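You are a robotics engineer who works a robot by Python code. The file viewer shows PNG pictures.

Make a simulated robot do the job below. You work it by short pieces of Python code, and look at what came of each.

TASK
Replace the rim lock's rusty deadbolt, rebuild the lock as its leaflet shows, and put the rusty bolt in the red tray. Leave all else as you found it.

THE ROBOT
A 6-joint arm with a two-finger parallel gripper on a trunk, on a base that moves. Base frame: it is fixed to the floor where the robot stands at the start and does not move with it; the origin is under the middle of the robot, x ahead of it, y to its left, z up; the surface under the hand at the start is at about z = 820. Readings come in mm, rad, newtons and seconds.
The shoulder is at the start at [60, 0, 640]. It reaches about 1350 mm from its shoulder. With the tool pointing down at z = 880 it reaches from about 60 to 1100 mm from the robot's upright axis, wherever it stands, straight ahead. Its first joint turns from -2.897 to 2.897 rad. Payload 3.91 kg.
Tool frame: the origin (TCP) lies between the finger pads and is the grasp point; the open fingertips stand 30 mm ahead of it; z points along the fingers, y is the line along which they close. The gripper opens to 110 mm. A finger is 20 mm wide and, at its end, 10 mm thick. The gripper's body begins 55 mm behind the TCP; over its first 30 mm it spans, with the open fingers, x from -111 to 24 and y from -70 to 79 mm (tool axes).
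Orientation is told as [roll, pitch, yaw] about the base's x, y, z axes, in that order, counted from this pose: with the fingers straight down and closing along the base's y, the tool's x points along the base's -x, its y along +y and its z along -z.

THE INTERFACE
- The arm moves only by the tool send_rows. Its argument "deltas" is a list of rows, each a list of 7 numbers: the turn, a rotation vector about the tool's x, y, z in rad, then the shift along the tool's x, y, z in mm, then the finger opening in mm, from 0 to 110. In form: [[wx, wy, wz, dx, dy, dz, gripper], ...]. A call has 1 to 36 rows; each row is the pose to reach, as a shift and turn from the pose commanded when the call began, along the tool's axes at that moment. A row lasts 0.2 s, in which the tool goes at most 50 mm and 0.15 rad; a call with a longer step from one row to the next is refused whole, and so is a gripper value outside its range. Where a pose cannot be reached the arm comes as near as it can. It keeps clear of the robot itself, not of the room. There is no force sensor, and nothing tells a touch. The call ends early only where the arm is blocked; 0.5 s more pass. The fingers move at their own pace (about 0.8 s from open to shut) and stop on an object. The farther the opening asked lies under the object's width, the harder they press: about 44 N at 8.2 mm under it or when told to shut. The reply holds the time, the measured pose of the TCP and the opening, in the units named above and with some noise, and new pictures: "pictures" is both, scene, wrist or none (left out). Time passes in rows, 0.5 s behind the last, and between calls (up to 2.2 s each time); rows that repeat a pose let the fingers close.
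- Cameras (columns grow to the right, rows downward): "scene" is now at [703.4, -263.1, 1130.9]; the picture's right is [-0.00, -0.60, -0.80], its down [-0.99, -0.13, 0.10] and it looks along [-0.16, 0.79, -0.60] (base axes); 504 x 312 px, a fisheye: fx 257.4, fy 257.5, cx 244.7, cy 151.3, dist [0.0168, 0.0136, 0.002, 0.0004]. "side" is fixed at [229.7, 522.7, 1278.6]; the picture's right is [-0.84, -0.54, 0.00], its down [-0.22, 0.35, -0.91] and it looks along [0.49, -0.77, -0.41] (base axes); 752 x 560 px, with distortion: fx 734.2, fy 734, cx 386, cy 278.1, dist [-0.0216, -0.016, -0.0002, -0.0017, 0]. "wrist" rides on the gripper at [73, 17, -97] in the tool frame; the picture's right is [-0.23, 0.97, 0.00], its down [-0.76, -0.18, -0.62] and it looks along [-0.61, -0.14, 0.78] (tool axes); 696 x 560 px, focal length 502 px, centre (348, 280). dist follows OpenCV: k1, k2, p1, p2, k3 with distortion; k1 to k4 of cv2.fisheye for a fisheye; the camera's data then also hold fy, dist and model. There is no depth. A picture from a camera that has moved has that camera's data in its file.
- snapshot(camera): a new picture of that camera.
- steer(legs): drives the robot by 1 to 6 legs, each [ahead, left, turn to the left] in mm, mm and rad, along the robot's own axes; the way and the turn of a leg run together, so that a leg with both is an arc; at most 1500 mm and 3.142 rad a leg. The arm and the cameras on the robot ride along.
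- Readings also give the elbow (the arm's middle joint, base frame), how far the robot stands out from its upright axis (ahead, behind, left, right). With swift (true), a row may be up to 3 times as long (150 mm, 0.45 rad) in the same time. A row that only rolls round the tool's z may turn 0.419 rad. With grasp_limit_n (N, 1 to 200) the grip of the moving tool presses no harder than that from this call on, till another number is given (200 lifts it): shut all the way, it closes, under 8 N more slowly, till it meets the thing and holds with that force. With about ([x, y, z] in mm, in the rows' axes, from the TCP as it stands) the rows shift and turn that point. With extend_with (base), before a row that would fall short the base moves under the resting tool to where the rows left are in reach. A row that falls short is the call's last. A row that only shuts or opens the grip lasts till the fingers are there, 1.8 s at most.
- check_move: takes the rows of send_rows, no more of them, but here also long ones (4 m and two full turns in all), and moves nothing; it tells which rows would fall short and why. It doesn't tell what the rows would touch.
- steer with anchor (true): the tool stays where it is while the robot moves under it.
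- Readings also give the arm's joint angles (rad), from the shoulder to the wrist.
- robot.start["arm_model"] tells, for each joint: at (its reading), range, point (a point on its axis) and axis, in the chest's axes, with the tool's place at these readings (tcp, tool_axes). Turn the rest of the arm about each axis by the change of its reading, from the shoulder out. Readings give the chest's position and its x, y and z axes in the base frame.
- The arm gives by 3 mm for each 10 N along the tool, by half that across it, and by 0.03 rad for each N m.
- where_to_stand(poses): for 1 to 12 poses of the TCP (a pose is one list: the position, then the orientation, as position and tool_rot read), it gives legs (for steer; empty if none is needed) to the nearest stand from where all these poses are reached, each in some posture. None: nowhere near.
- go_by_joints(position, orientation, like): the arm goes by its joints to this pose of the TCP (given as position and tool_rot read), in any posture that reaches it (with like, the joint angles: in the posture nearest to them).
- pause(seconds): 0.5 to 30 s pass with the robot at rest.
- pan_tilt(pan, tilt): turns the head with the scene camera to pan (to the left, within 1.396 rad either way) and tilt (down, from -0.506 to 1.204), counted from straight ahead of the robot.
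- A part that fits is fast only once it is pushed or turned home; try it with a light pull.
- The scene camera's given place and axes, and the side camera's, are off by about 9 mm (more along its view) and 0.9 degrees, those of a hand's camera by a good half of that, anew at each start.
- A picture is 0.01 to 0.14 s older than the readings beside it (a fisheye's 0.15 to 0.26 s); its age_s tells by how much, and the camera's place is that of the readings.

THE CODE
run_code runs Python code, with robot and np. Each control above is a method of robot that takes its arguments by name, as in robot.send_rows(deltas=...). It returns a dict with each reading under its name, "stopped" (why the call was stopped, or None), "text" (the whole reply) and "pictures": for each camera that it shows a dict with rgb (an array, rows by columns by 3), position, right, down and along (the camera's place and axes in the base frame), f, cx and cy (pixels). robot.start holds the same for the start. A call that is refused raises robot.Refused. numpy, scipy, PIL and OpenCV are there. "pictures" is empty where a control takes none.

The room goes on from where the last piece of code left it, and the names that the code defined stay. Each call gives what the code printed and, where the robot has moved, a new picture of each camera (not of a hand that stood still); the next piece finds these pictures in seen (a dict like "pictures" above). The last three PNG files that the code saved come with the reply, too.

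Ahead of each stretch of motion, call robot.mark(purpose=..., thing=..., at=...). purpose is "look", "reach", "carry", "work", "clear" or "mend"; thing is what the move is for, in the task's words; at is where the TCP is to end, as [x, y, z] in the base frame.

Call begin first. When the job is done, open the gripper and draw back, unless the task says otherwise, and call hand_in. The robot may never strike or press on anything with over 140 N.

Request:
begin()

```text
The code runs in /workdir/runs/start0.
t: 0.0
position: [610.1, -347.4, 1065.0]
tool_rot: [0.001, 0.003, -0.001]
gripper_width: 110.2
joint angles: [0.564, 0.089, 0.0, 1.48, 0.0, 1.569, -0.564]
elbow: [143.7, -51.5, 1226.4]
robot x, y, heading: [-1.1, -0.1, 0.004]
stands out: [731.0, 305.0, 305.0, 417.0]
chest position: [61.8, -1.8, 639.9]
chest axes: [[1.0, 0.0, -0.0031], [0.0, 1.0, 0.0013], [0.0031, -0.0013, 1.0]]
head pan, tilt: [0.922, 0.161]
at 0 s; pictures: scene, wrist, side
```

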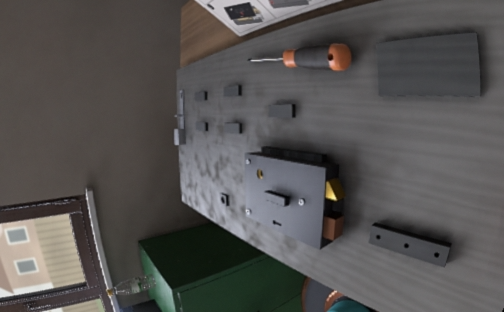

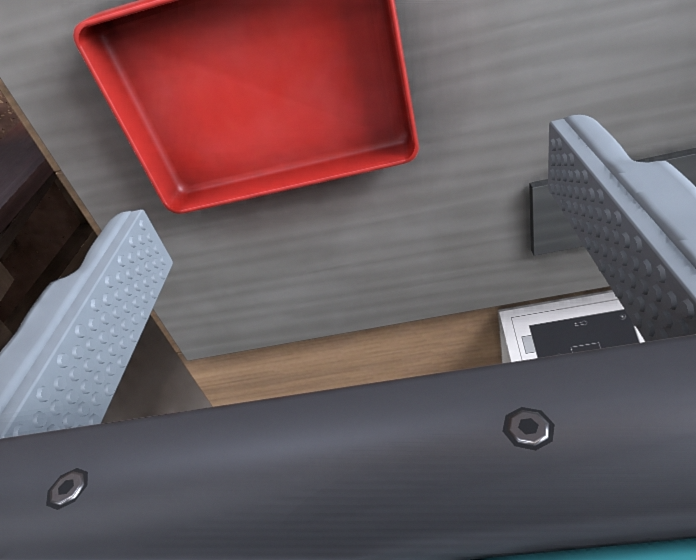

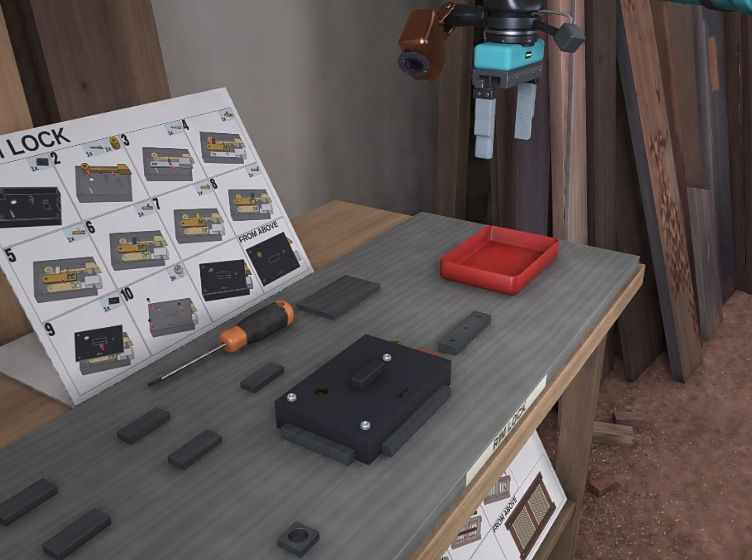

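```python
import numpy as np, cv2, json
from PIL import Image
s=robot.start
for k,v in s.items():
    if k=='pictures':
        for c,p in v.items():
            print(c,{a:(b if a!='rgb' else b.shape) for a,b in p.items()})
    else: print(k,v)
def save(img,name,box=None,sc=1):
    im=Image.fromarray(img)
    if box: im=im.crop(box)
    im=im.resize((int(im.width*sc),int(im.height*sc)),Image.LANCZOS)
    im.save(name)
P=s['pictures']
save(P['side']['rgb'],'a.png',(0,80,330,410),4)
save(np.ascontiguousarray(np.rot90(P['scene']['rgb'],-1)),'b.png',None,3)
save(P['side']['rgb'],'c.png',(200,260,540,560),4)
```

```text
stopped None
text t: 0.0
position: [610.1, -347.4, 1065.0]
tool_rot: [0.001, 0.003, -0.001]
gripper_width: 110.2
joint angles: [0.564, 0.089, 0.0, 1.48, 0.0, 1.569, -0.564]
elbow: [143.7, -51.5, 1226.4]
robot x, y, heading: [-1.1, -0.1, 0.004]
stands out: [731.0, 305.0, 305.0, 417.0]
chest position: [61.8, -1.8, 639.9]
chest axes: [[1.0, 0.0, -0.0031], [0.0, 1.0, 0.0013], [0.0031, -0.0013, 1.0]]
head pan, tilt: [0.922, 0.161]
t 0.0
position [610.1, -347.4, 1065.0]
tool_rot [0.001, 0.003, -0.001]
gripper_width 110.2
joint angles [0.564, 0.089, 0.0, 1.48, 0.0, 1.569, -0.564]
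elbow [143.7, -51.5, 1226.4]
robot x, y, heading [-1.1, -0.1, 0.004]
stands out [731.0, 305.0, 305.0, 417.0]
chest position [61.8, -1.8, 639.9]
chest axes [[1.0, 0.0, -0.0031], [0.0, 1.0, 0.0013], [0.0031, -0.0013, 1.0]]
head pan, tilt [0.922, 0.161]
scene {'position': array([ 703.4, -263.1, 1130.9]), 'right': array([-0.0008, -0.6046, -0.7966]), 'down': array([-0.987 , -0.1277,  0.0979]), 'along': array([-0.1609,  0.7863, -0.5966]), 'f': 257.4, 'cx': 244.7, 'cy': 151.3, 'fy': 257.5, 'dist': array([0.0168, 0.0136, 0.002 , 0.0004]), 'model': 'fisheye', 'age_s': 0.195, 'rgb': (312, 504, 3)}
wrist {'position': array([ 537.7, -331.1, 1162.5]), 'right': array([ 2.271e-01,  9.739e-01, -5.000e-04]), 'down': array([ 0.763 , -0.1776,  0.6215]), 'along': array([ 0.6051, -0.1415, -0.7835]), 'f': 502.2, 'cx': 348.0, 'cy': 280.0, 'age_s': 0.039, 'rgb': (560, 696, 3)}
side {'position': array([ 229.7,  522.7, 1278.6]), 'right': array([-0.8429, -0.5381,  0.    ]), 'down': array([-0.2214,  0.3468, -0.9114]), 'along': array([ 0.4905, -0.7682, -0.4115]), 'f': 734.2, 'cx': 386.0, 'cy': 278.1, 'fy': 734.0, 'dist': array([-0.0216, -0.016 , -0.0002, -0.0017,  0.    ]), 'model': 'radial', 'age_s': 0.096, 'rgb': (560, 752, 3)}
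arm_model {'at': [0.56374, 0.08988, 0.0, 1.48074, 0.0007, 1.56905, -0.56392], 'range': [[-2.86234, 2.86234], [-1.46608, 2.05949], [0.0, 0.0], [0.03491, 2.56563], [-2.86234, 2.86234], [-2.00713, 2.00713], [-3.00197, 3.00197]], 'point': [[-1.5, 0.7, -149.3], [-2.0, 0.9, 0.7], [11.0, -7.4, 177.9], [80.1, -51.4, 587.3], [228.0, -144.9, 634.1], [542.5, -343.7, 635.5], [542.8, -343.9, 565.5]], 'axis': [[0.0031, -0.0013, -1.0], [0.5344, 0.8452, 0.0005], [0.0, 0.0, 0.0], [0.5344, 0.8452, 0.0005], [0.8452, -0.5344, 0.0035], [0.5344, 0.8452, 0.0012], [0.0052, -0.0018, -1.0]], 'slides': [False, False, False, False, False, False, False], 'tcp': [543.5, -344.1, 430.5], 'tool_axes': [[-1.0, 0.0, -0.0052], [0.0, 1.0, -0.0018], [0.0052, -0.0018, -1.0]]}
at 0 s; pictures: a.png, b.png, c.png
```

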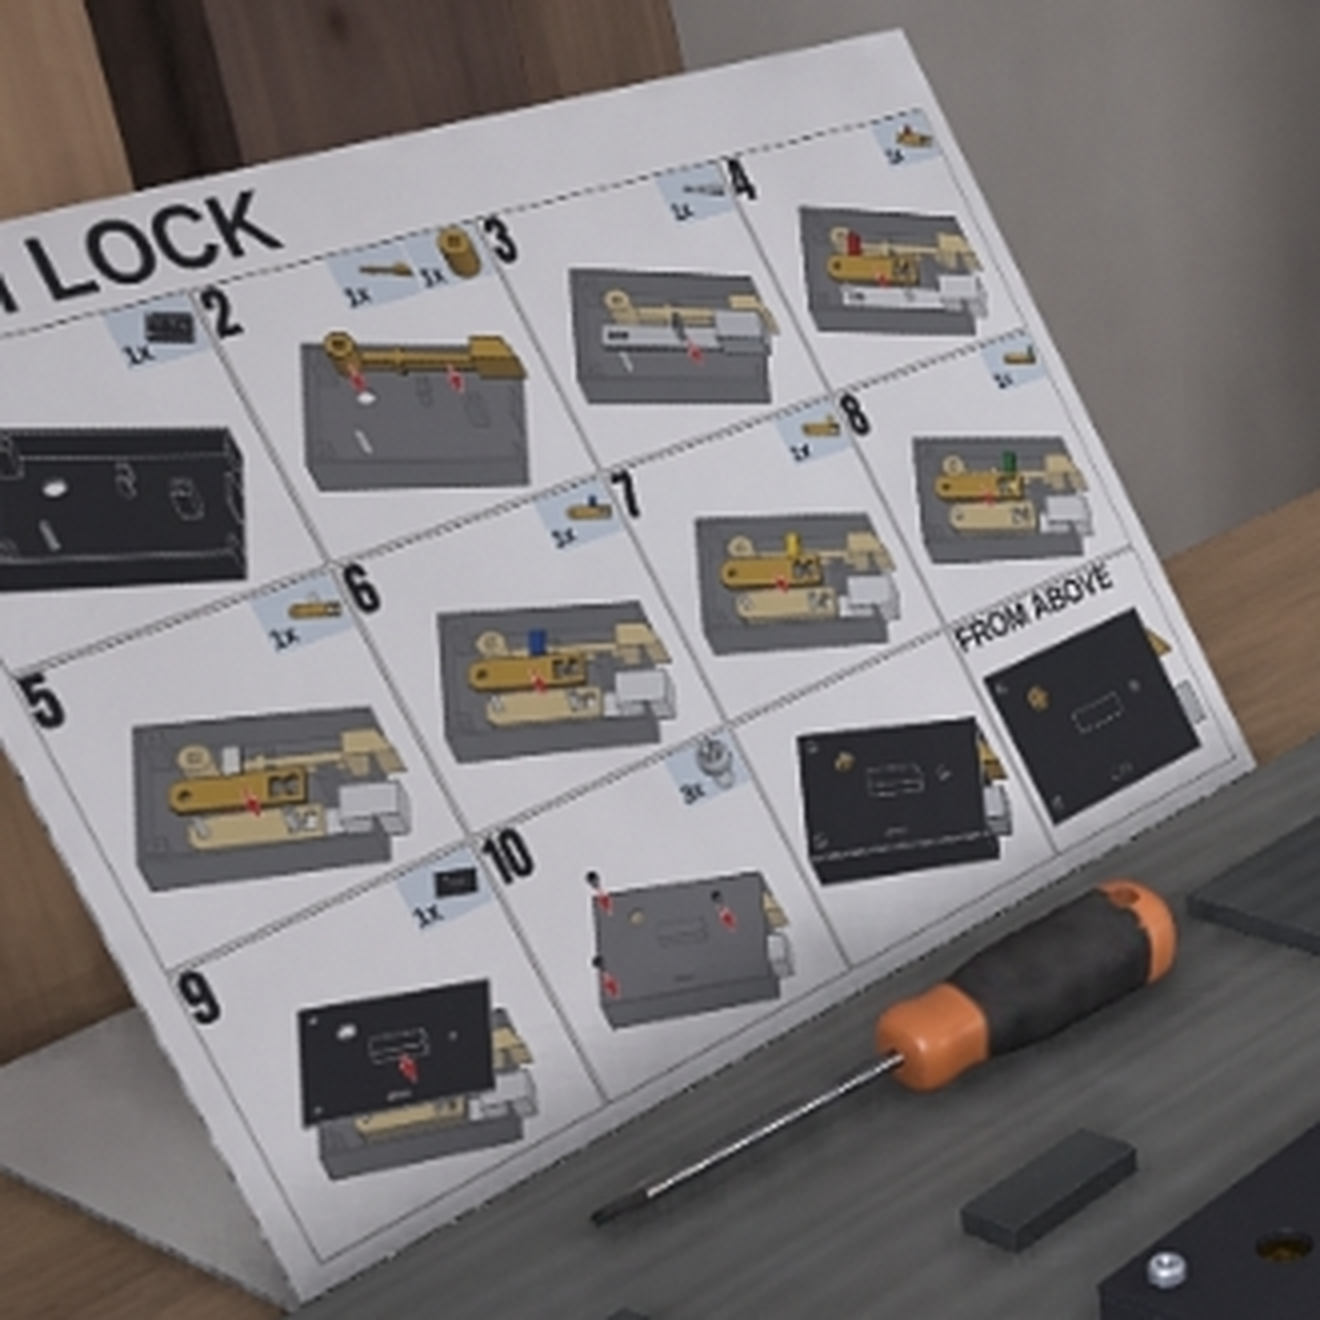

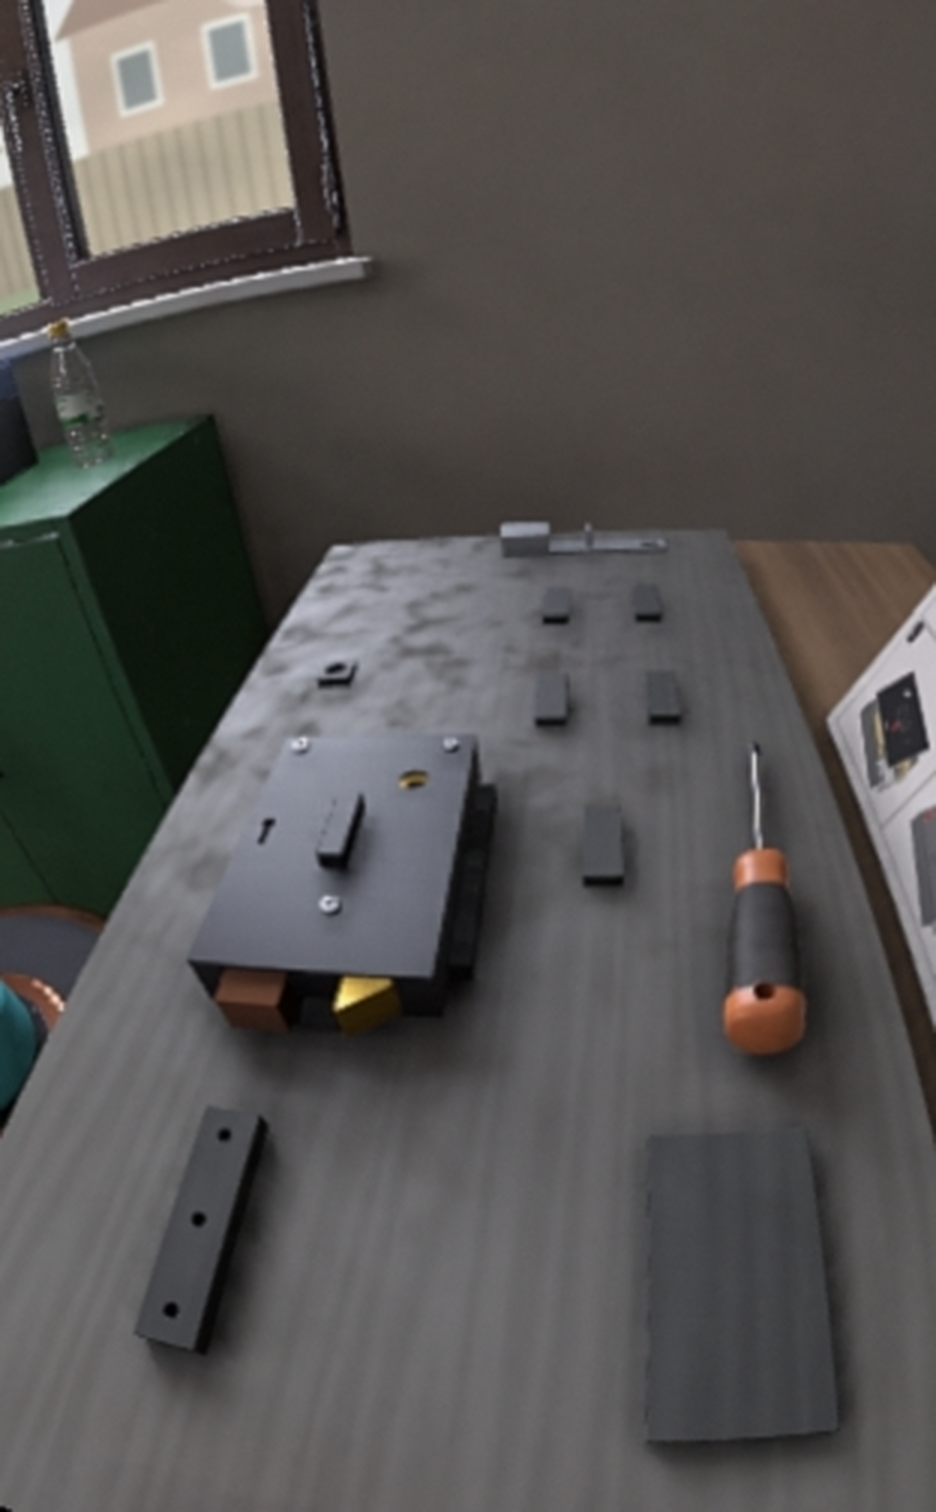

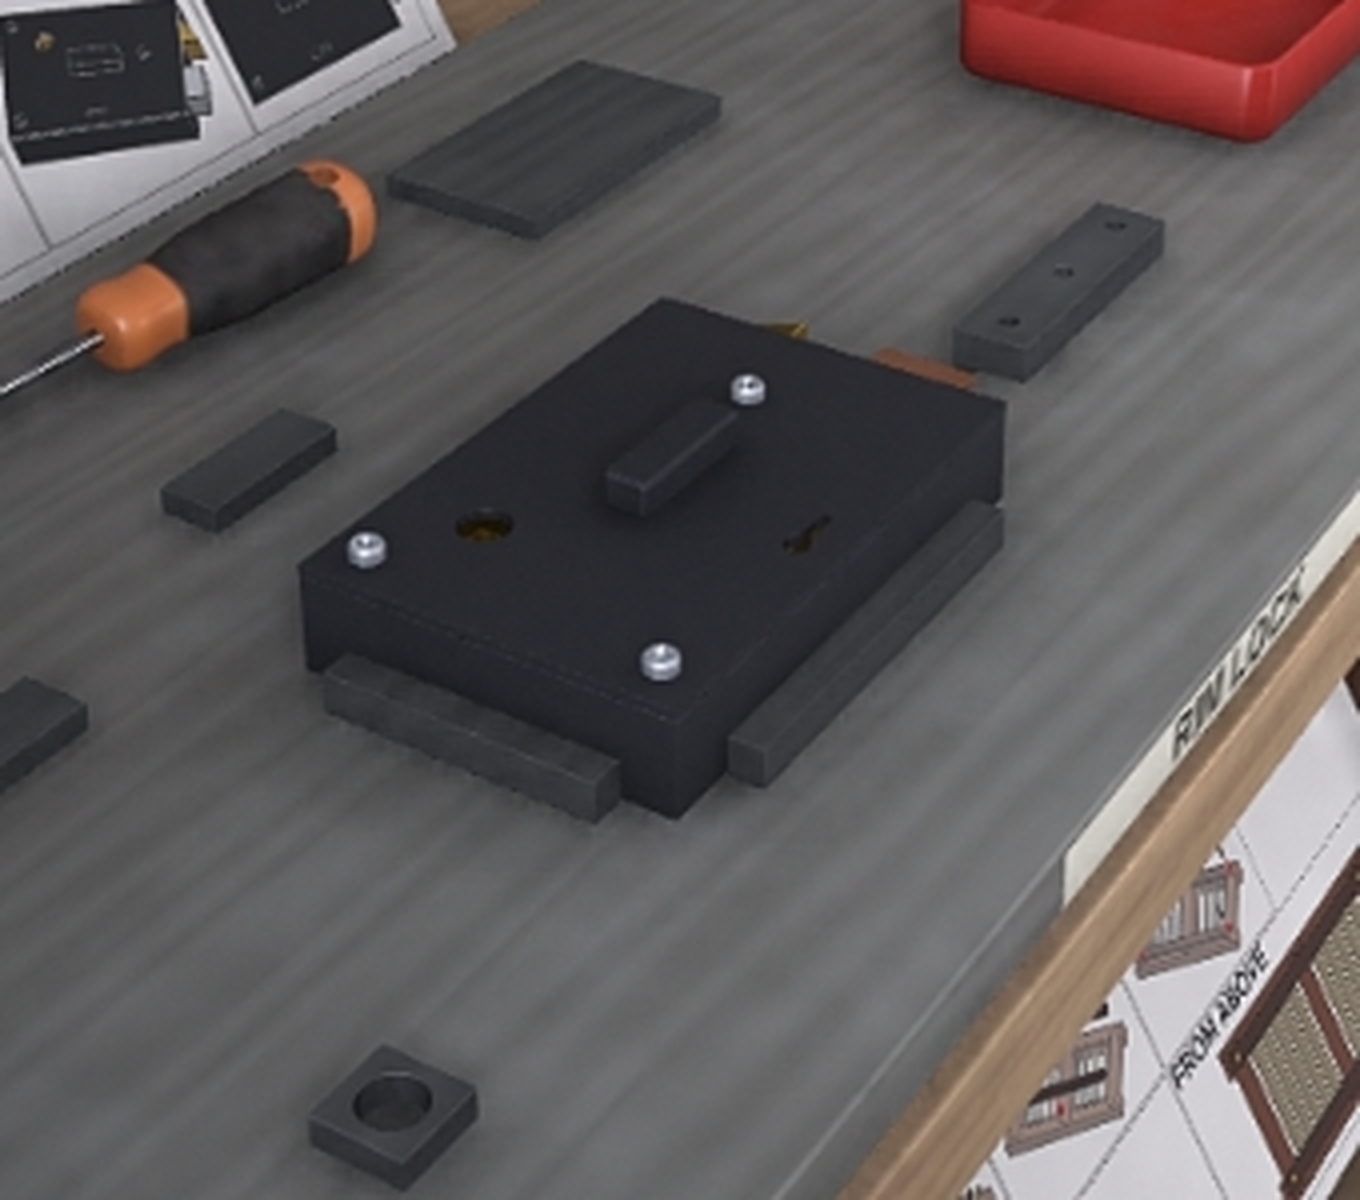

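```python
from scipy.spatial.transform import Rotation as Rot
from scipy.optimize import least_squares
def Rc(p): return np.array([p['right'],p['down'],p['along']]).T
def proj(p,X):
    X=np.atleast_2d(np.array(X,float)); c=(X-p['position'])@Rc(p)
    fy=p.get('fy',p['f']); m=p.get('model')
    x=c[:,0]/c[:,2]; y=c[:,1]/c[:,2]
    if m=='fisheye':
        r=np.hypot(c[:,0],c[:,1]); th=np.arctan2(r,c[:,2]); k=p['dist']
        td=th*(1+k[0]*th**2+k[1]*th**4+k[2]*th**6+k[3]*th**8)
        x=c[:,0]/np.maximum(r,1e-9)*td; y=c[:,1]/np.maximum(r,1e-9)*td
    elif m=='radial':
        k1,k2,p1,p2,k3=p['dist']; r2=x*x+y*y; g=1+k1*r2+k2*r2**2+k3*r2**3
        x,y=x*g+2*p1*x*y+p2*(r2+2*x*x), y*g+p1*(r2+2*y*y)+2*p2*x*y
    return np.c_[x*p['f']+p['cx'],y*fy+p['cy']]
def ray(p,uv):
    uv=np.array(uv,float).reshape(-1,1,2); fy=p.get('fy',p['f'])
    K=np.array([[p['f'],0,p['cx']],[0,fy,p['cy']],[0,0,1]]); m=p.get('model')
    if m=='fisheye': n=cv2.fisheye.undistortPoints(uv,K,np.array(p['dist']))
    elif m=='radial': n=cv2.undistortPoints(uv,K,np.array(p['dist']))
    else: n=cv2.undistortPoints(uv,K,None)
    n=n.reshape(-1,2); d=np.c_[n,np.ones(len(n))]@Rc(p).T
    return d/np.linalg.norm(d,axis=1)[:,None]
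def onz(p,uv,z):
    d=ray(p,uv); t=(z-p['position'][2])/d[:,2]
    return p['position']+d*t[:,None]
def tri(obs):
    A=np.zeros((3,3));b=np.zeros(3);L=[]
    for p,uv in obs:
        d=ray(p,uv)[0]; M=np.eye(3)-np.outer(d,d); A+=M; b+=M@p['position']; L.append((M,p['position']))
    X=np.linalg.solve(A,b)
    return X,[round(float(np.linalg.norm(M@(X-o))),2) for M,o in L]
def avg(cam,n=6):
    ps=[robot.snapshot(camera=cam) for _ in range(n)]
    r=ps[-1]
    p=dict(r['pictures'][cam]); p['rgb']=np.mean([q['pictures'][cam]['rgb'].astype(float) for q in ps],0).round().astype(np.uint8)
    for k in ['position','right','down','along']: p[k]=np.mean([q['pictures'][cam][k] for q in ps],0)
    p['reads']=[{k:v for k,v in q.items() if k!='pictures'} for q in ps]
    return p
np.set_printoptions(precision=3,suppress=True,linewidth=160)
S0=avg('side',8); C0=avg('scene',8); W0=avg('wrist',4)
print(C0['reads'][-1]['text'])
for r in C0['reads']: print(r.get('position'),r.get('tool_rot'))
def ortho(p,x0,x1,y0,y1,z,sc,gain=1.0):
    # picture: up = +x, left = +y
    ys=np.arange(y1,y0,-1/sc); xs=np.arange(x1,x0,-1/sc)
    Y,X=np.meshgrid(ys,xs)
    uv=proj(p,np.c_[X.ravel(),Y.ravel(),np.full(X.size,z)]).astype(np.float32)
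    im=cv2.remap(p['rgb'],uv[:,0].reshape(X.shape),uv[:,1].reshape(X.shape),cv2.INTER_CUBIC)
    return np.clip(im.astype(float)*gain,0,255).astype(np.uint8)
def grid(im,x0,x1,y0,y1,sc,step):
    im=im.copy()
    for x in np.arange(np.ceil(x0/step)*step,x1,step):
        r=int(round((x1-x)*sc)); cv2.line(im,(0,r),(12,r),(255,255,0),1); cv2.putText(im,'%g'%x,(14,r+4),0,0.4,(255,255,0),1)
        for y in np.arange(np.ceil(y0/step)*step,y1,step):
            c=int(round((y1-y)*sc)); cv2.drawMarker(im,(c,r),(0,255,255),cv2.MARKER_CROSS,5,1)
    for y in np.arange(np.ceil(y0/step)*step,y1,step):
        c=int(round((y1-y)*sc)); cv2.line(im,(c,0),(c,12),(255,255,0),1); cv2.putText(im,'%g'%y,(c-12,25),0,0.4,(255,255,0),1)
    return im
b=(400,950,-520,520)
Image.fromarray(grid(ortho(S0,*b,820,1.4,1.4),*b,1.4,50)).save('a.png')
Image.fromarray(grid(ortho(C0,*b,820,1.4,1.2),*b,1.4,50)).save('b.png')
save(S0['rgb'],'c.png',None,2)
```

```text
taken
None None
None None
None None
None None
None None
None None
None None
None None
at 0 s; pictures: a.png, b.png, c.png
```

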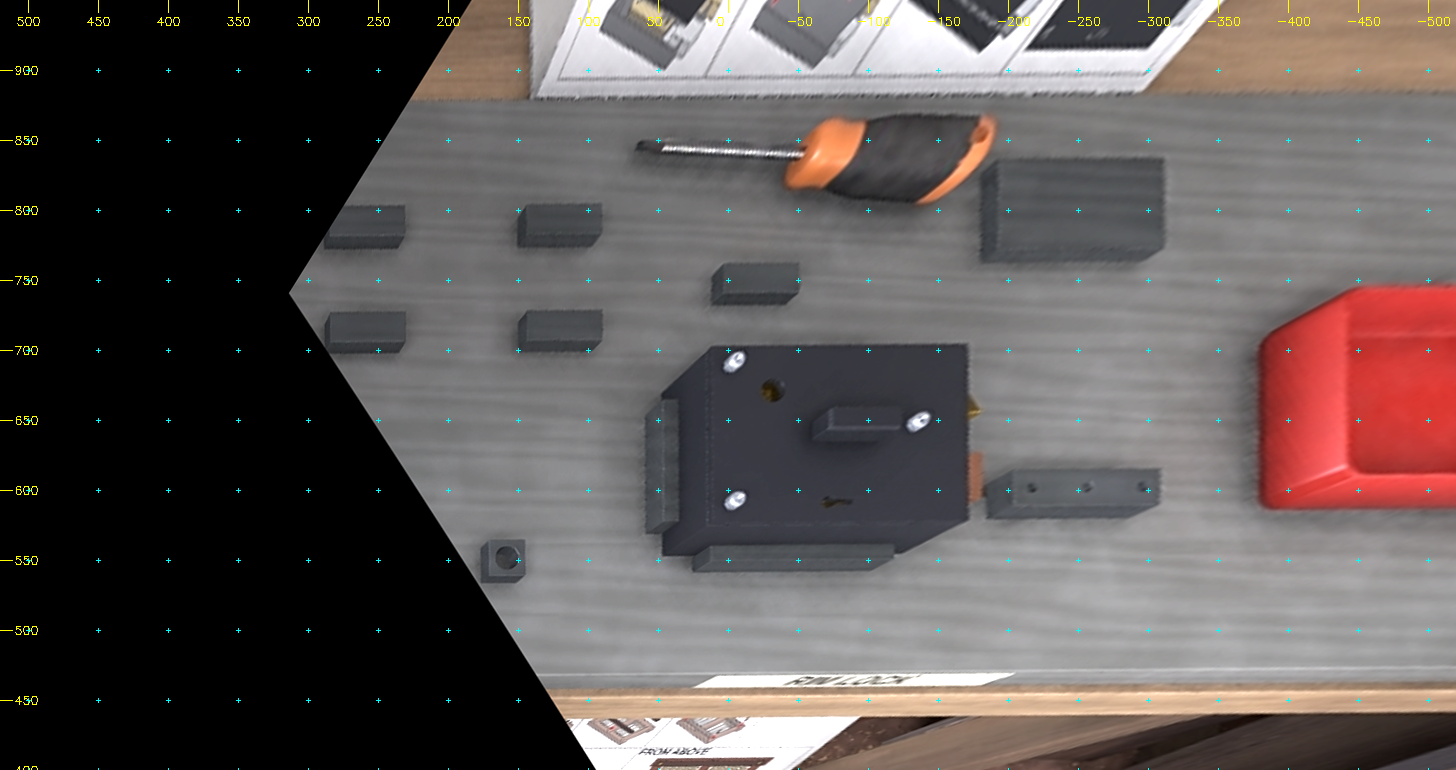

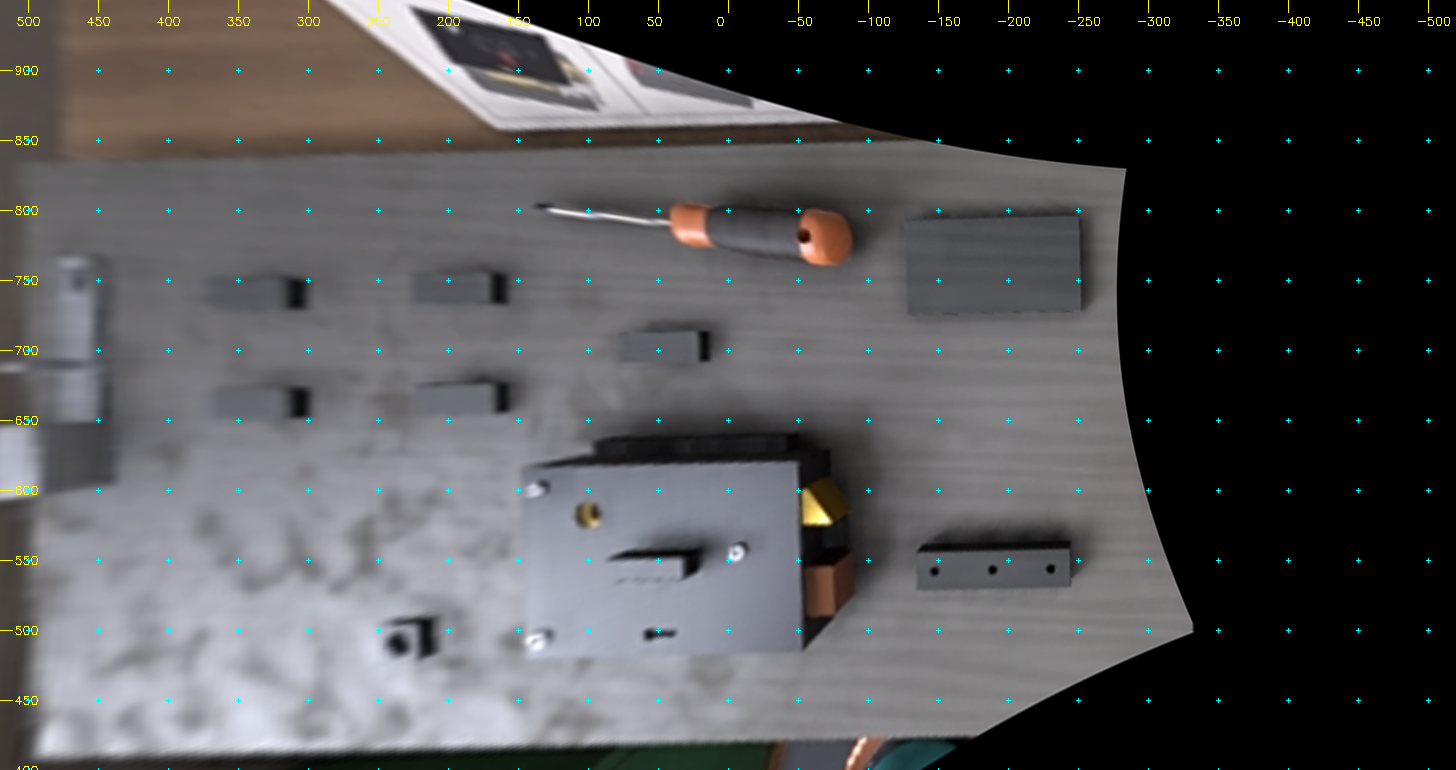

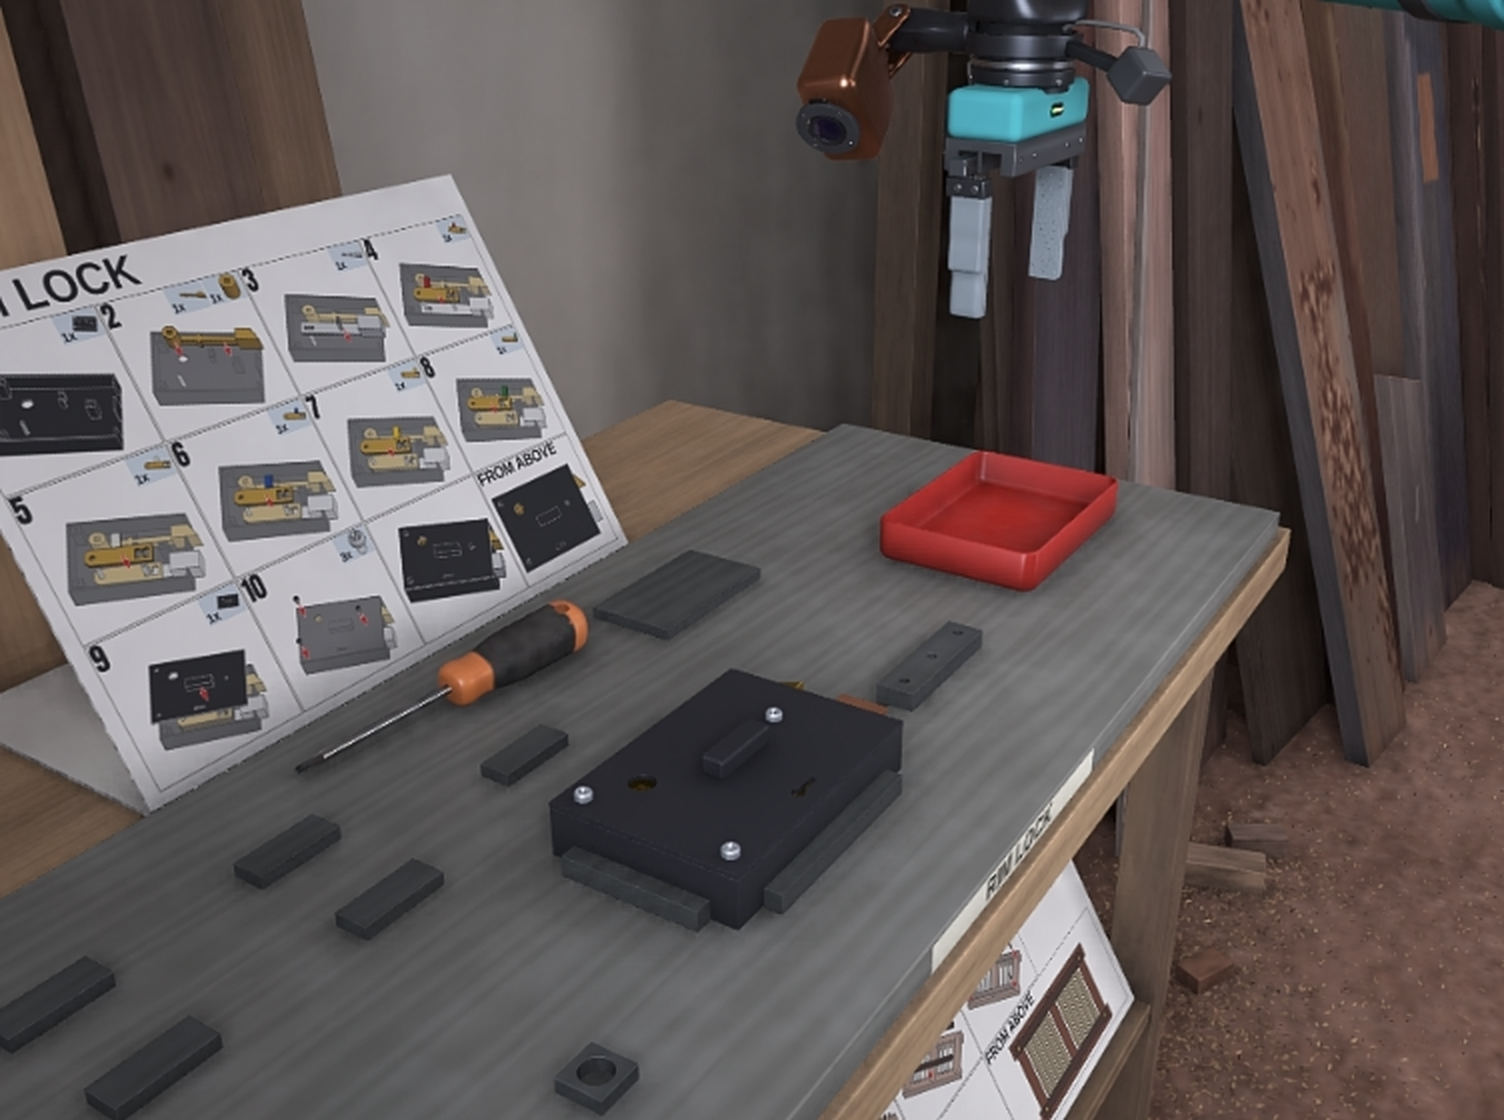

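```python
def crop(p,box,sc,name=None,gain=1.0,gamma=1.0,step=None):
    img=p['rgb'] if isinstance(p,dict) else p
    x0,y0,x1,y1=box
    M=np.array([[1/sc,0,x0],[0,1/sc,y0]])
    im=cv2.warpAffine(img,M,(int((x1-x0)*sc),int((y1-y0)*sc)),flags=cv2.INTER_CUBIC|cv2.WARP_INVERSE_MAP)
    im=np.clip(255*(im/255.*gain)**gamma,0,255).astype(np.uint8)
    if step:
        for x in range(int(np.ceil(x0/step)*step),int(x1),step):
            c=int((x-x0)*sc); cv2.line(im,(c,0),(c,8),(255,255,0),1); cv2.putText(im,str(x),(c-12,20),0,0.4,(255,255,0),1)
        for y in range(int(np.ceil(y0/step)*step),int(y1),step):
            c=int((y-y0)*sc); cv2.line(im,(0,c),(8,c),(255,255,0),1); cv2.putText(im,str(y),(10,c+4),0,0.4,(255,255,0),1)
    if name: Image.fromarray(im).save(name)
    return im
pairs={'scrA':((291.6,397.0),(248.3,161.7)),'scrB':((365.2,425.2),(248.3,211.7)),'scrC':((387,357),(301.2,201.7)),
'h1':((452.2,340.2),(378,237.2)),'h2':((465.8,327.6),(406,245.5)),'h3':((478.7,316),(436.3,254.8)),
'tip':((148.5,384.5),(247.3,59.7)),'hub':((321,391),(259.6,174.2)),'blk':((298,535.5),(222.3,199.2)),'hang':((281,303.5),(330,56.8))}
for k,(a,b) in pairs.items(): print(k,*tri([(S0,a),(C0,b)]))
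ims=[crop(S0,(u-12,v-12,u+12,v+12),16) for u,v in [(291,397),(365,425),(387,357)]]
ims2=[crop(C0,(u-12,v-12,u+12,v+12),16) for u,v in [(248,162),(248,212),(301,202)]]
Image.fromarray(np.vstack([np.hstack(ims),np.hstack(ims2)])).save('a.png')
crop(S0,(135,290,305,400),8,'b.png',gamma=0.8)
crop(C0,(160,70,220,160),12,'c.png',gamma=0.8)
```

```text
scrA [624.303  63.574 879.704] [6.09, 6.09]
scrB [538.63   61.632 880.106] [6.72, 6.72]
scrC [588.946 -52.801 879.813] [5.85, 5.85]
h1 [ 566.512 -159.368  858.362] [5.48, 5.48]
h2 [ 567.632 -195.669  858.646] [5.06, 5.06]
h3 [ 568.225 -232.026  858.814] [4.97, 4.97]
tip [795.459  99.058 853.482] [3.77, 3.77]
hub [608.74   36.816 877.838] [6.26, 6.26]
blk [520.001 184.457 855.564] [6.61, 6.61]
hang [770.19  -90.423 877.953] [3.6, 3.6]
at 0 s; pictures: a.png, b.png, c.png
```

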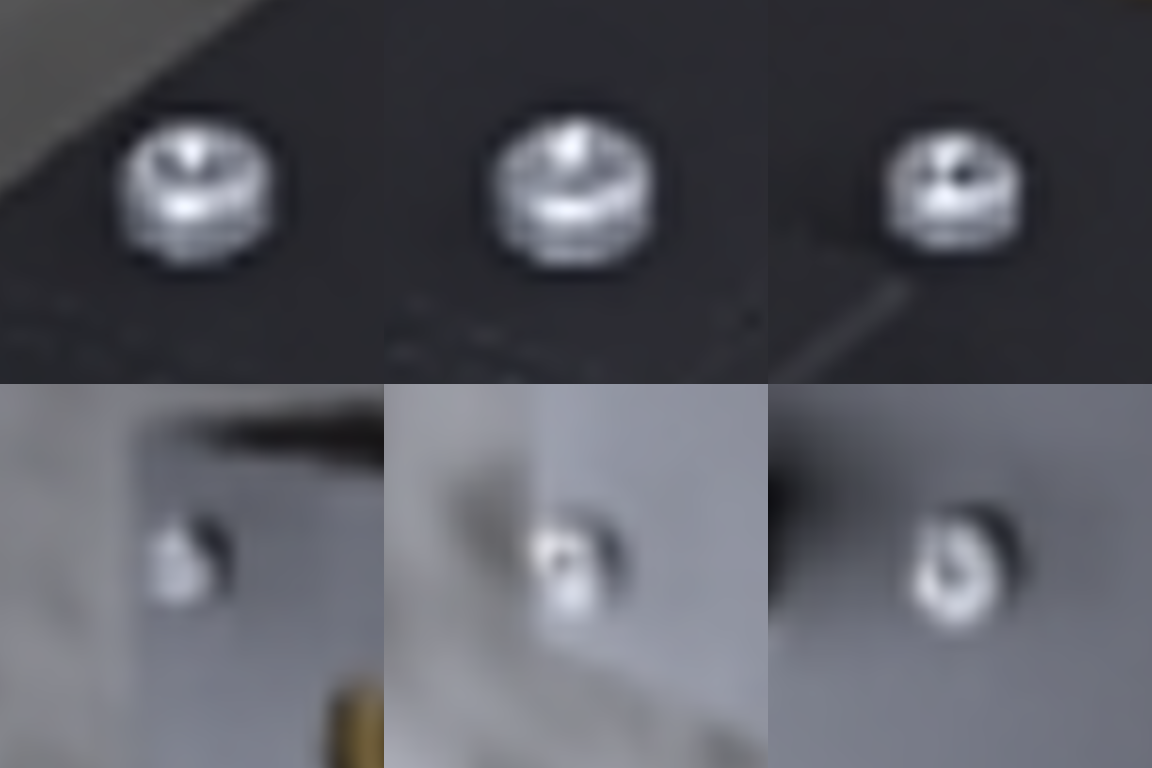

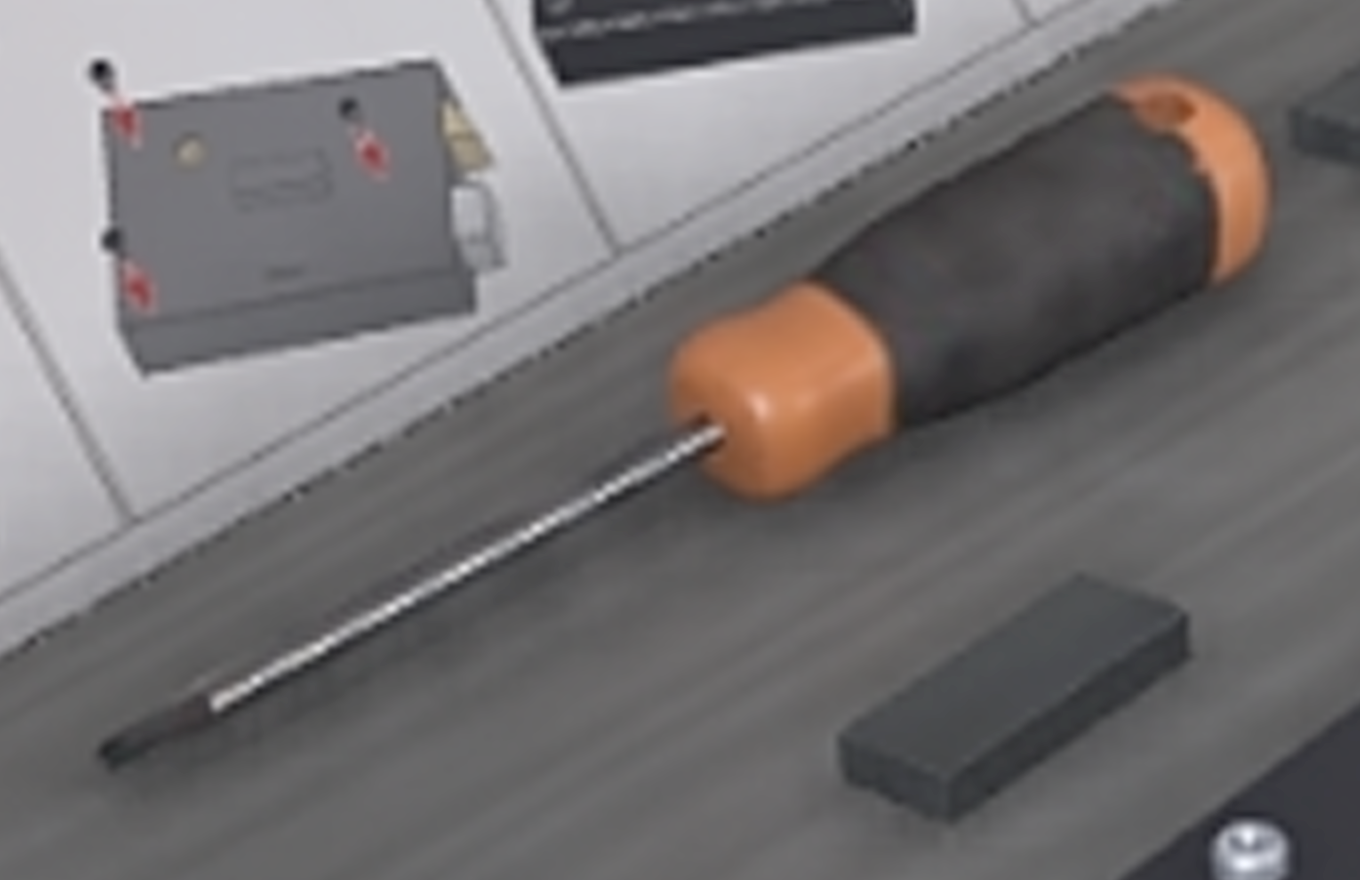

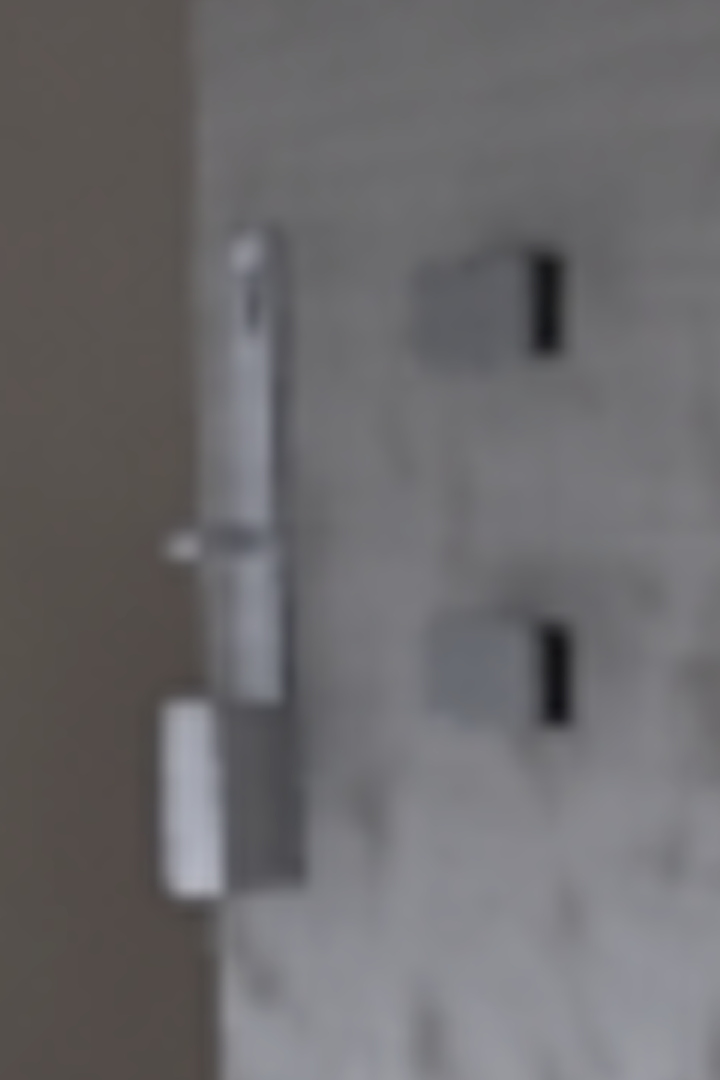

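```python
for i in range(5):
    q=robot.snapshot(camera='wrist'); p=q['pictures']['wrist']; print(p['position'],np.round(p['right'],5).tolist(),np.round(p['along'],5).tolist(),p['age_s'])
print(q.keys())
R0=np.diag([-1.,1,-1])
def Rrpy(r): return Rot.from_euler('xyz',r).as_matrix()@R0
def rpy(R): return Rot.from_matrix(R@R0.T).as_euler('xyz')
Rt=Rrpy(s['tool_rot']); pt=np.array(s['position'])
for c in ['wrist','scene']:
    p=P[c]; print(c,Rt.T@(p['position']-pt)); print((Rt.T@Rc(p)).T)
print(robot.where_to_stand(poses=[[780,-50,860,0,0,1.57],[540,60,900,0,0,0],[680,420,860,0,0,0],[650,-470,900,0,0,0],[540,60,1100,0,0,0]]))
save(W0['rgb'],'a.png',None,2)
```

```text
[ 537.7 -331.1 1162.5] [0.2271, 0.9739, -0.0005] [0.6051, -0.1415, -0.7835] 0.039
[ 537.7 -331.1 1162.5] [0.2271, 0.9739, -0.0005] [0.6051, -0.1415, -0.7835] 0.039
[ 537.7 -331.1 1162.5] [0.2271, 0.9739, -0.0005] [0.6051, -0.1415, -0.7835] 0.039
[ 537.7 -331.1 1162.5] [0.2271, 0.9739, -0.0005] [0.6051, -0.1415, -0.7835] 0.039
[ 537.7 -331.1 1162.5] [0.2271, 0.9739, -0.0005] [0.6051, -0.1415, -0.7835] 0.039
dict_keys(['stopped', 'text', 'taken', 'pictures'])
wrist [ 72.708  16.325 -97.266]
[[-0.226  0.974  0.001]
 [-0.761 -0.176 -0.624]
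 [-0.608 -0.142  0.782]]
scene [-93.018  84.459 -66.095]
[[-0.002 -0.605  0.796]
 [ 0.987 -0.129 -0.095]
 [ 0.16   0.786  0.598]]
{'stopped': None, 'text': 'legs: []', 'legs': [], 'pictures': {}}
at 0 s; pictures: scene, wrist, side, a.png
```

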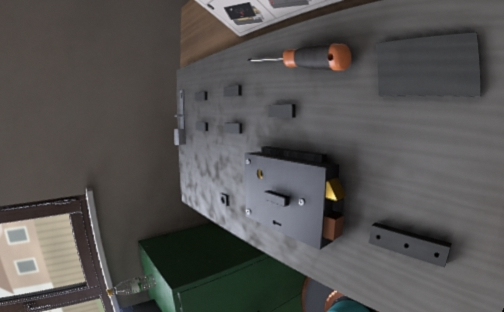

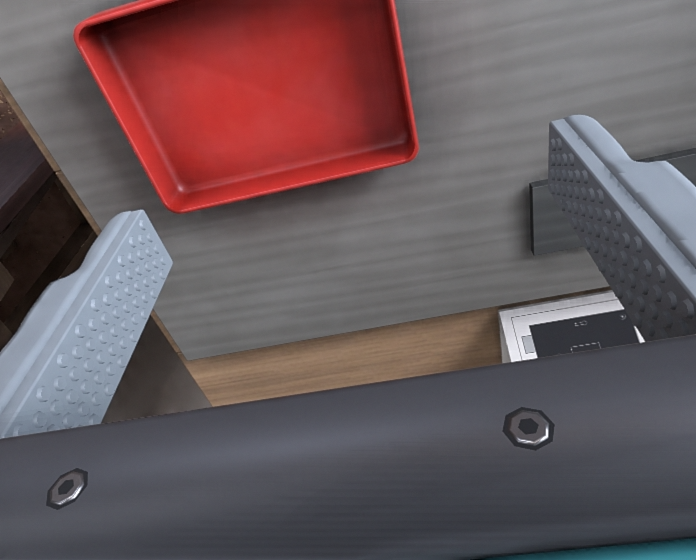

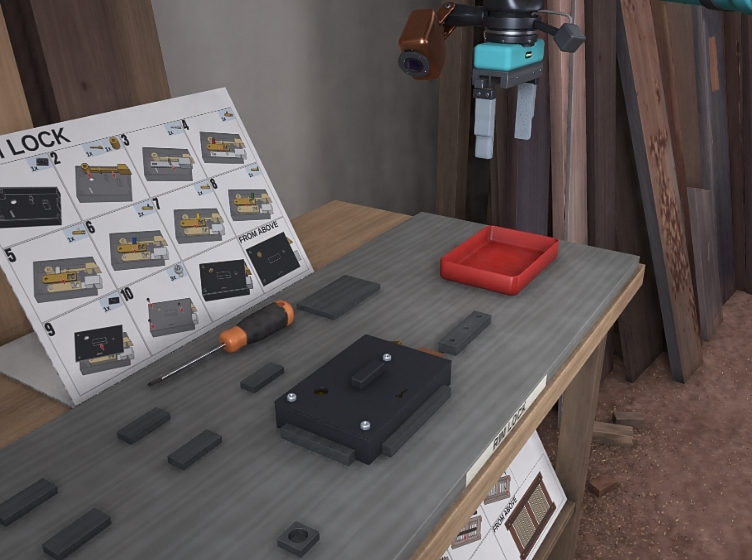

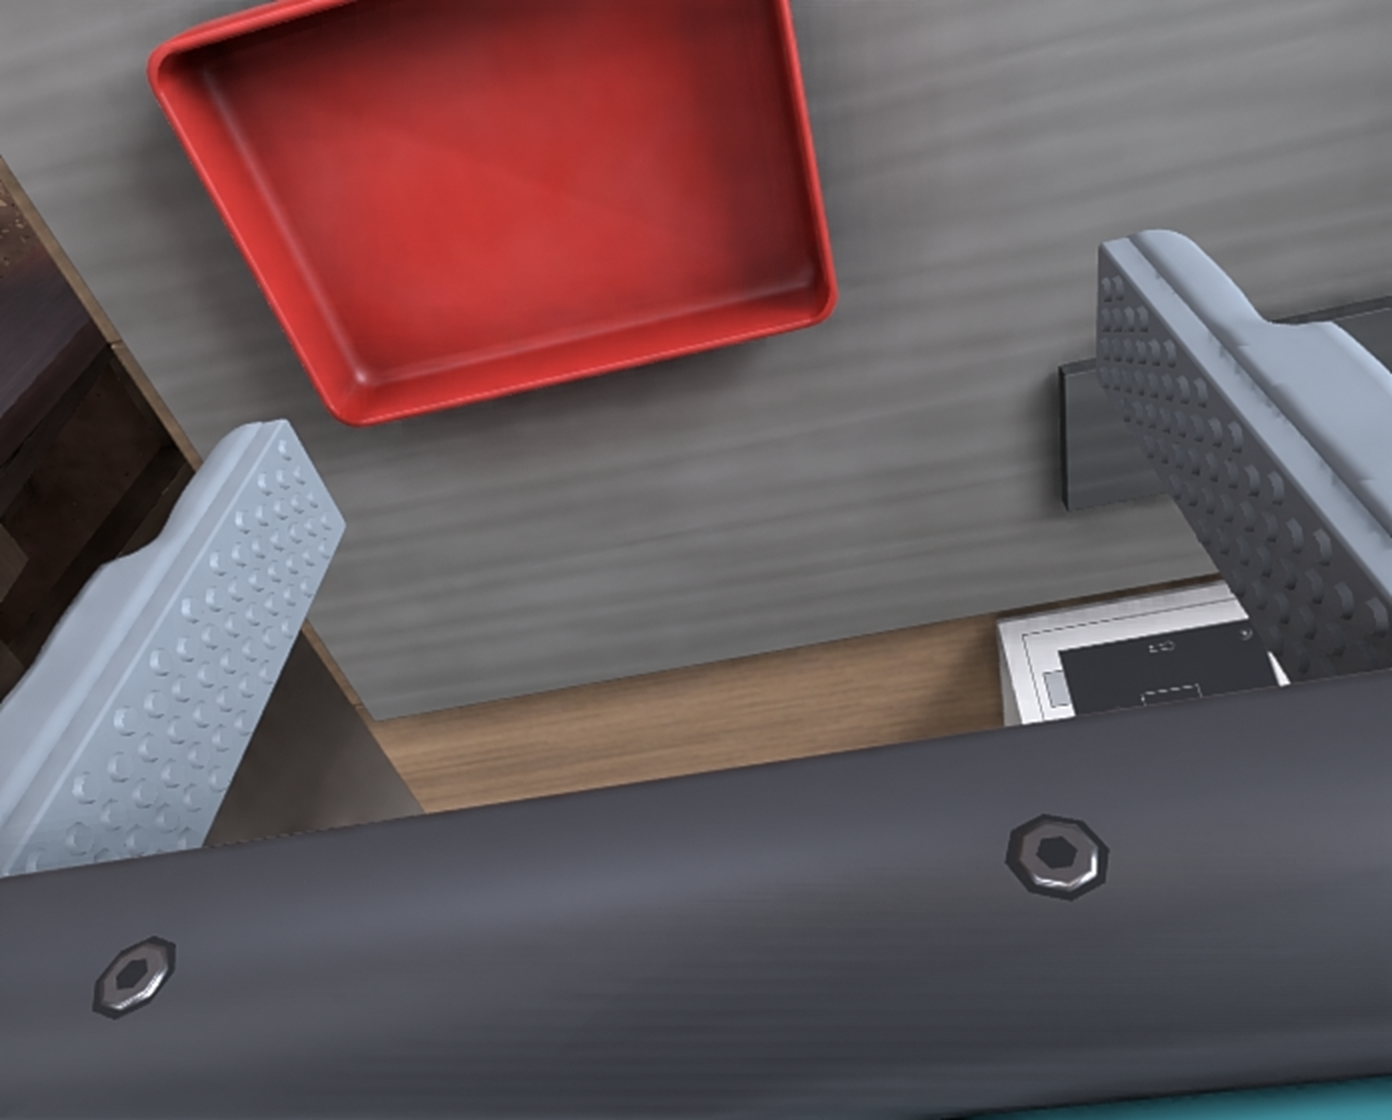

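```python
from scipy.spatial.transform import Slerp
class St: pass
st=St(); st.p=np.array([610.0,-347.4,1065.0]); st.R=Rrpy([0,0,0]); st.g=110.; st.log=[]; st.last=None
def Ry(yaw): return Rrpy([0,0,yaw])
def rows_of(poses,p0=None,Rr=None):
    p0=st.p if p0 is None else p0; Rr=st.R if Rr is None else Rr
    return [[*map(float,Rot.from_matrix(Rr.T@R).as_rotvec()),*map(float,Rr.T@(p-p0)),float(g)] for p,R,g in poses]
def show(r):
    print('t',r['t'],'pos',r['position'],'rot',r['tool_rot'],'grip',r['gripper_width'],'stopped',r['stopped'])
    print('   cmd',st.p,rpy(st.R),'meas-cmd',np.array(r['position'])-st.p,Rot.from_matrix(Rrpy(r['tool_rot'])@st.R.T).as_rotvec(),'J',r['joint angles'])
def send(poses,quiet=False,**kw):
    r=None
    for i in range(0,len(poses),36):
        ch=poses[i:i+36]
        r=robot.send_rows(deltas=rows_of(ch),**kw)
        st.p,st.R,st.g=np.array(ch[-1][0],float),ch[-1][1],ch[-1][2]
        st.last=r; st.log.append((st.p.copy(),st.R.copy(),st.g,{k:v for k,v in r.items() if k!='pictures'}))
        if r['stopped']:
            print('STOPPED',r['text']); st.p=np.array(r['position']); st.R=Rrpy(r['tool_rot']); raise RuntimeError('stopped')
    if not quiet: show(r)
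    return r
def seg(a,b,v=40,w=0.12,n=None,ease=True):
    (p0,Ra,g0),(p1,Rb,g1)=a,b
    p0=np.array(p0,float);p1=np.array(p1,float)
    rv=Rot.from_matrix(Rb@Ra.T).as_rotvec()
    k=1.2 if ease else 1
    if n is None: n=int(max(1,np.ceil(k*np.linalg.norm(p1-p0)/v),np.ceil(k*np.linalg.norm(rv)/w)))
    out=[]
    for i in range(1,n+1):
        t=i/n
        if ease: t=t-0.2*np.sin(2*np.pi*t)/(2*np.pi)
        out.append((p0+(p1-p0)*t,Rot.from_rotvec(rv*t).as_matrix()@Ra,g0+(g1-g0)*t))
    return out
def cur(): return (st.p.copy(),st.R.copy(),st.g)
def path(*wps,start=None):
    a=cur() if start is None else start; out=[]
    for w in wps:
        p,R,g=w[:3]; kw=w[3] if len(w)>3 else {}
        b=(np.array(a[0] if p is None else p,float),a[1] if R is None else R,a[2] if g is None else g)
        out+=seg(a,b,**kw); a=b
    return out
V={}
def look(name,cams=('wrist','scene','side')):
    d={c:robot.snapshot(camera=c)['pictures'][c] for c in cams}
    d['cmd']=cur(); d['read']={k:v for k,v in st.last.items() if k!='pictures'}
    V[name]=d; return d
robot.mark(purpose='look',thing="rim lock's screws",at=[560,0,990])
send(path(([560,0,990],Ry(0),110)))
v=look('L1'); save(v['wrist']['rgb'],'a.png',None,2)
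```

```text
t 3.6 pos [558.8, 1.6, 991.4] rot [0.001, 0.003, -0.001] grip 110.2 stopped None
   cmd [560.   0. 990.] [0. 0. 0.] meas-cmd [-1.2  1.6  1.4] [ 0.001  0.003 -0.001] J [-0.002, -0.164, 0.0, 1.881, 0.002, 1.424, 0.002]
at 4 s; pictures: scene, wrist, side, a.png
```

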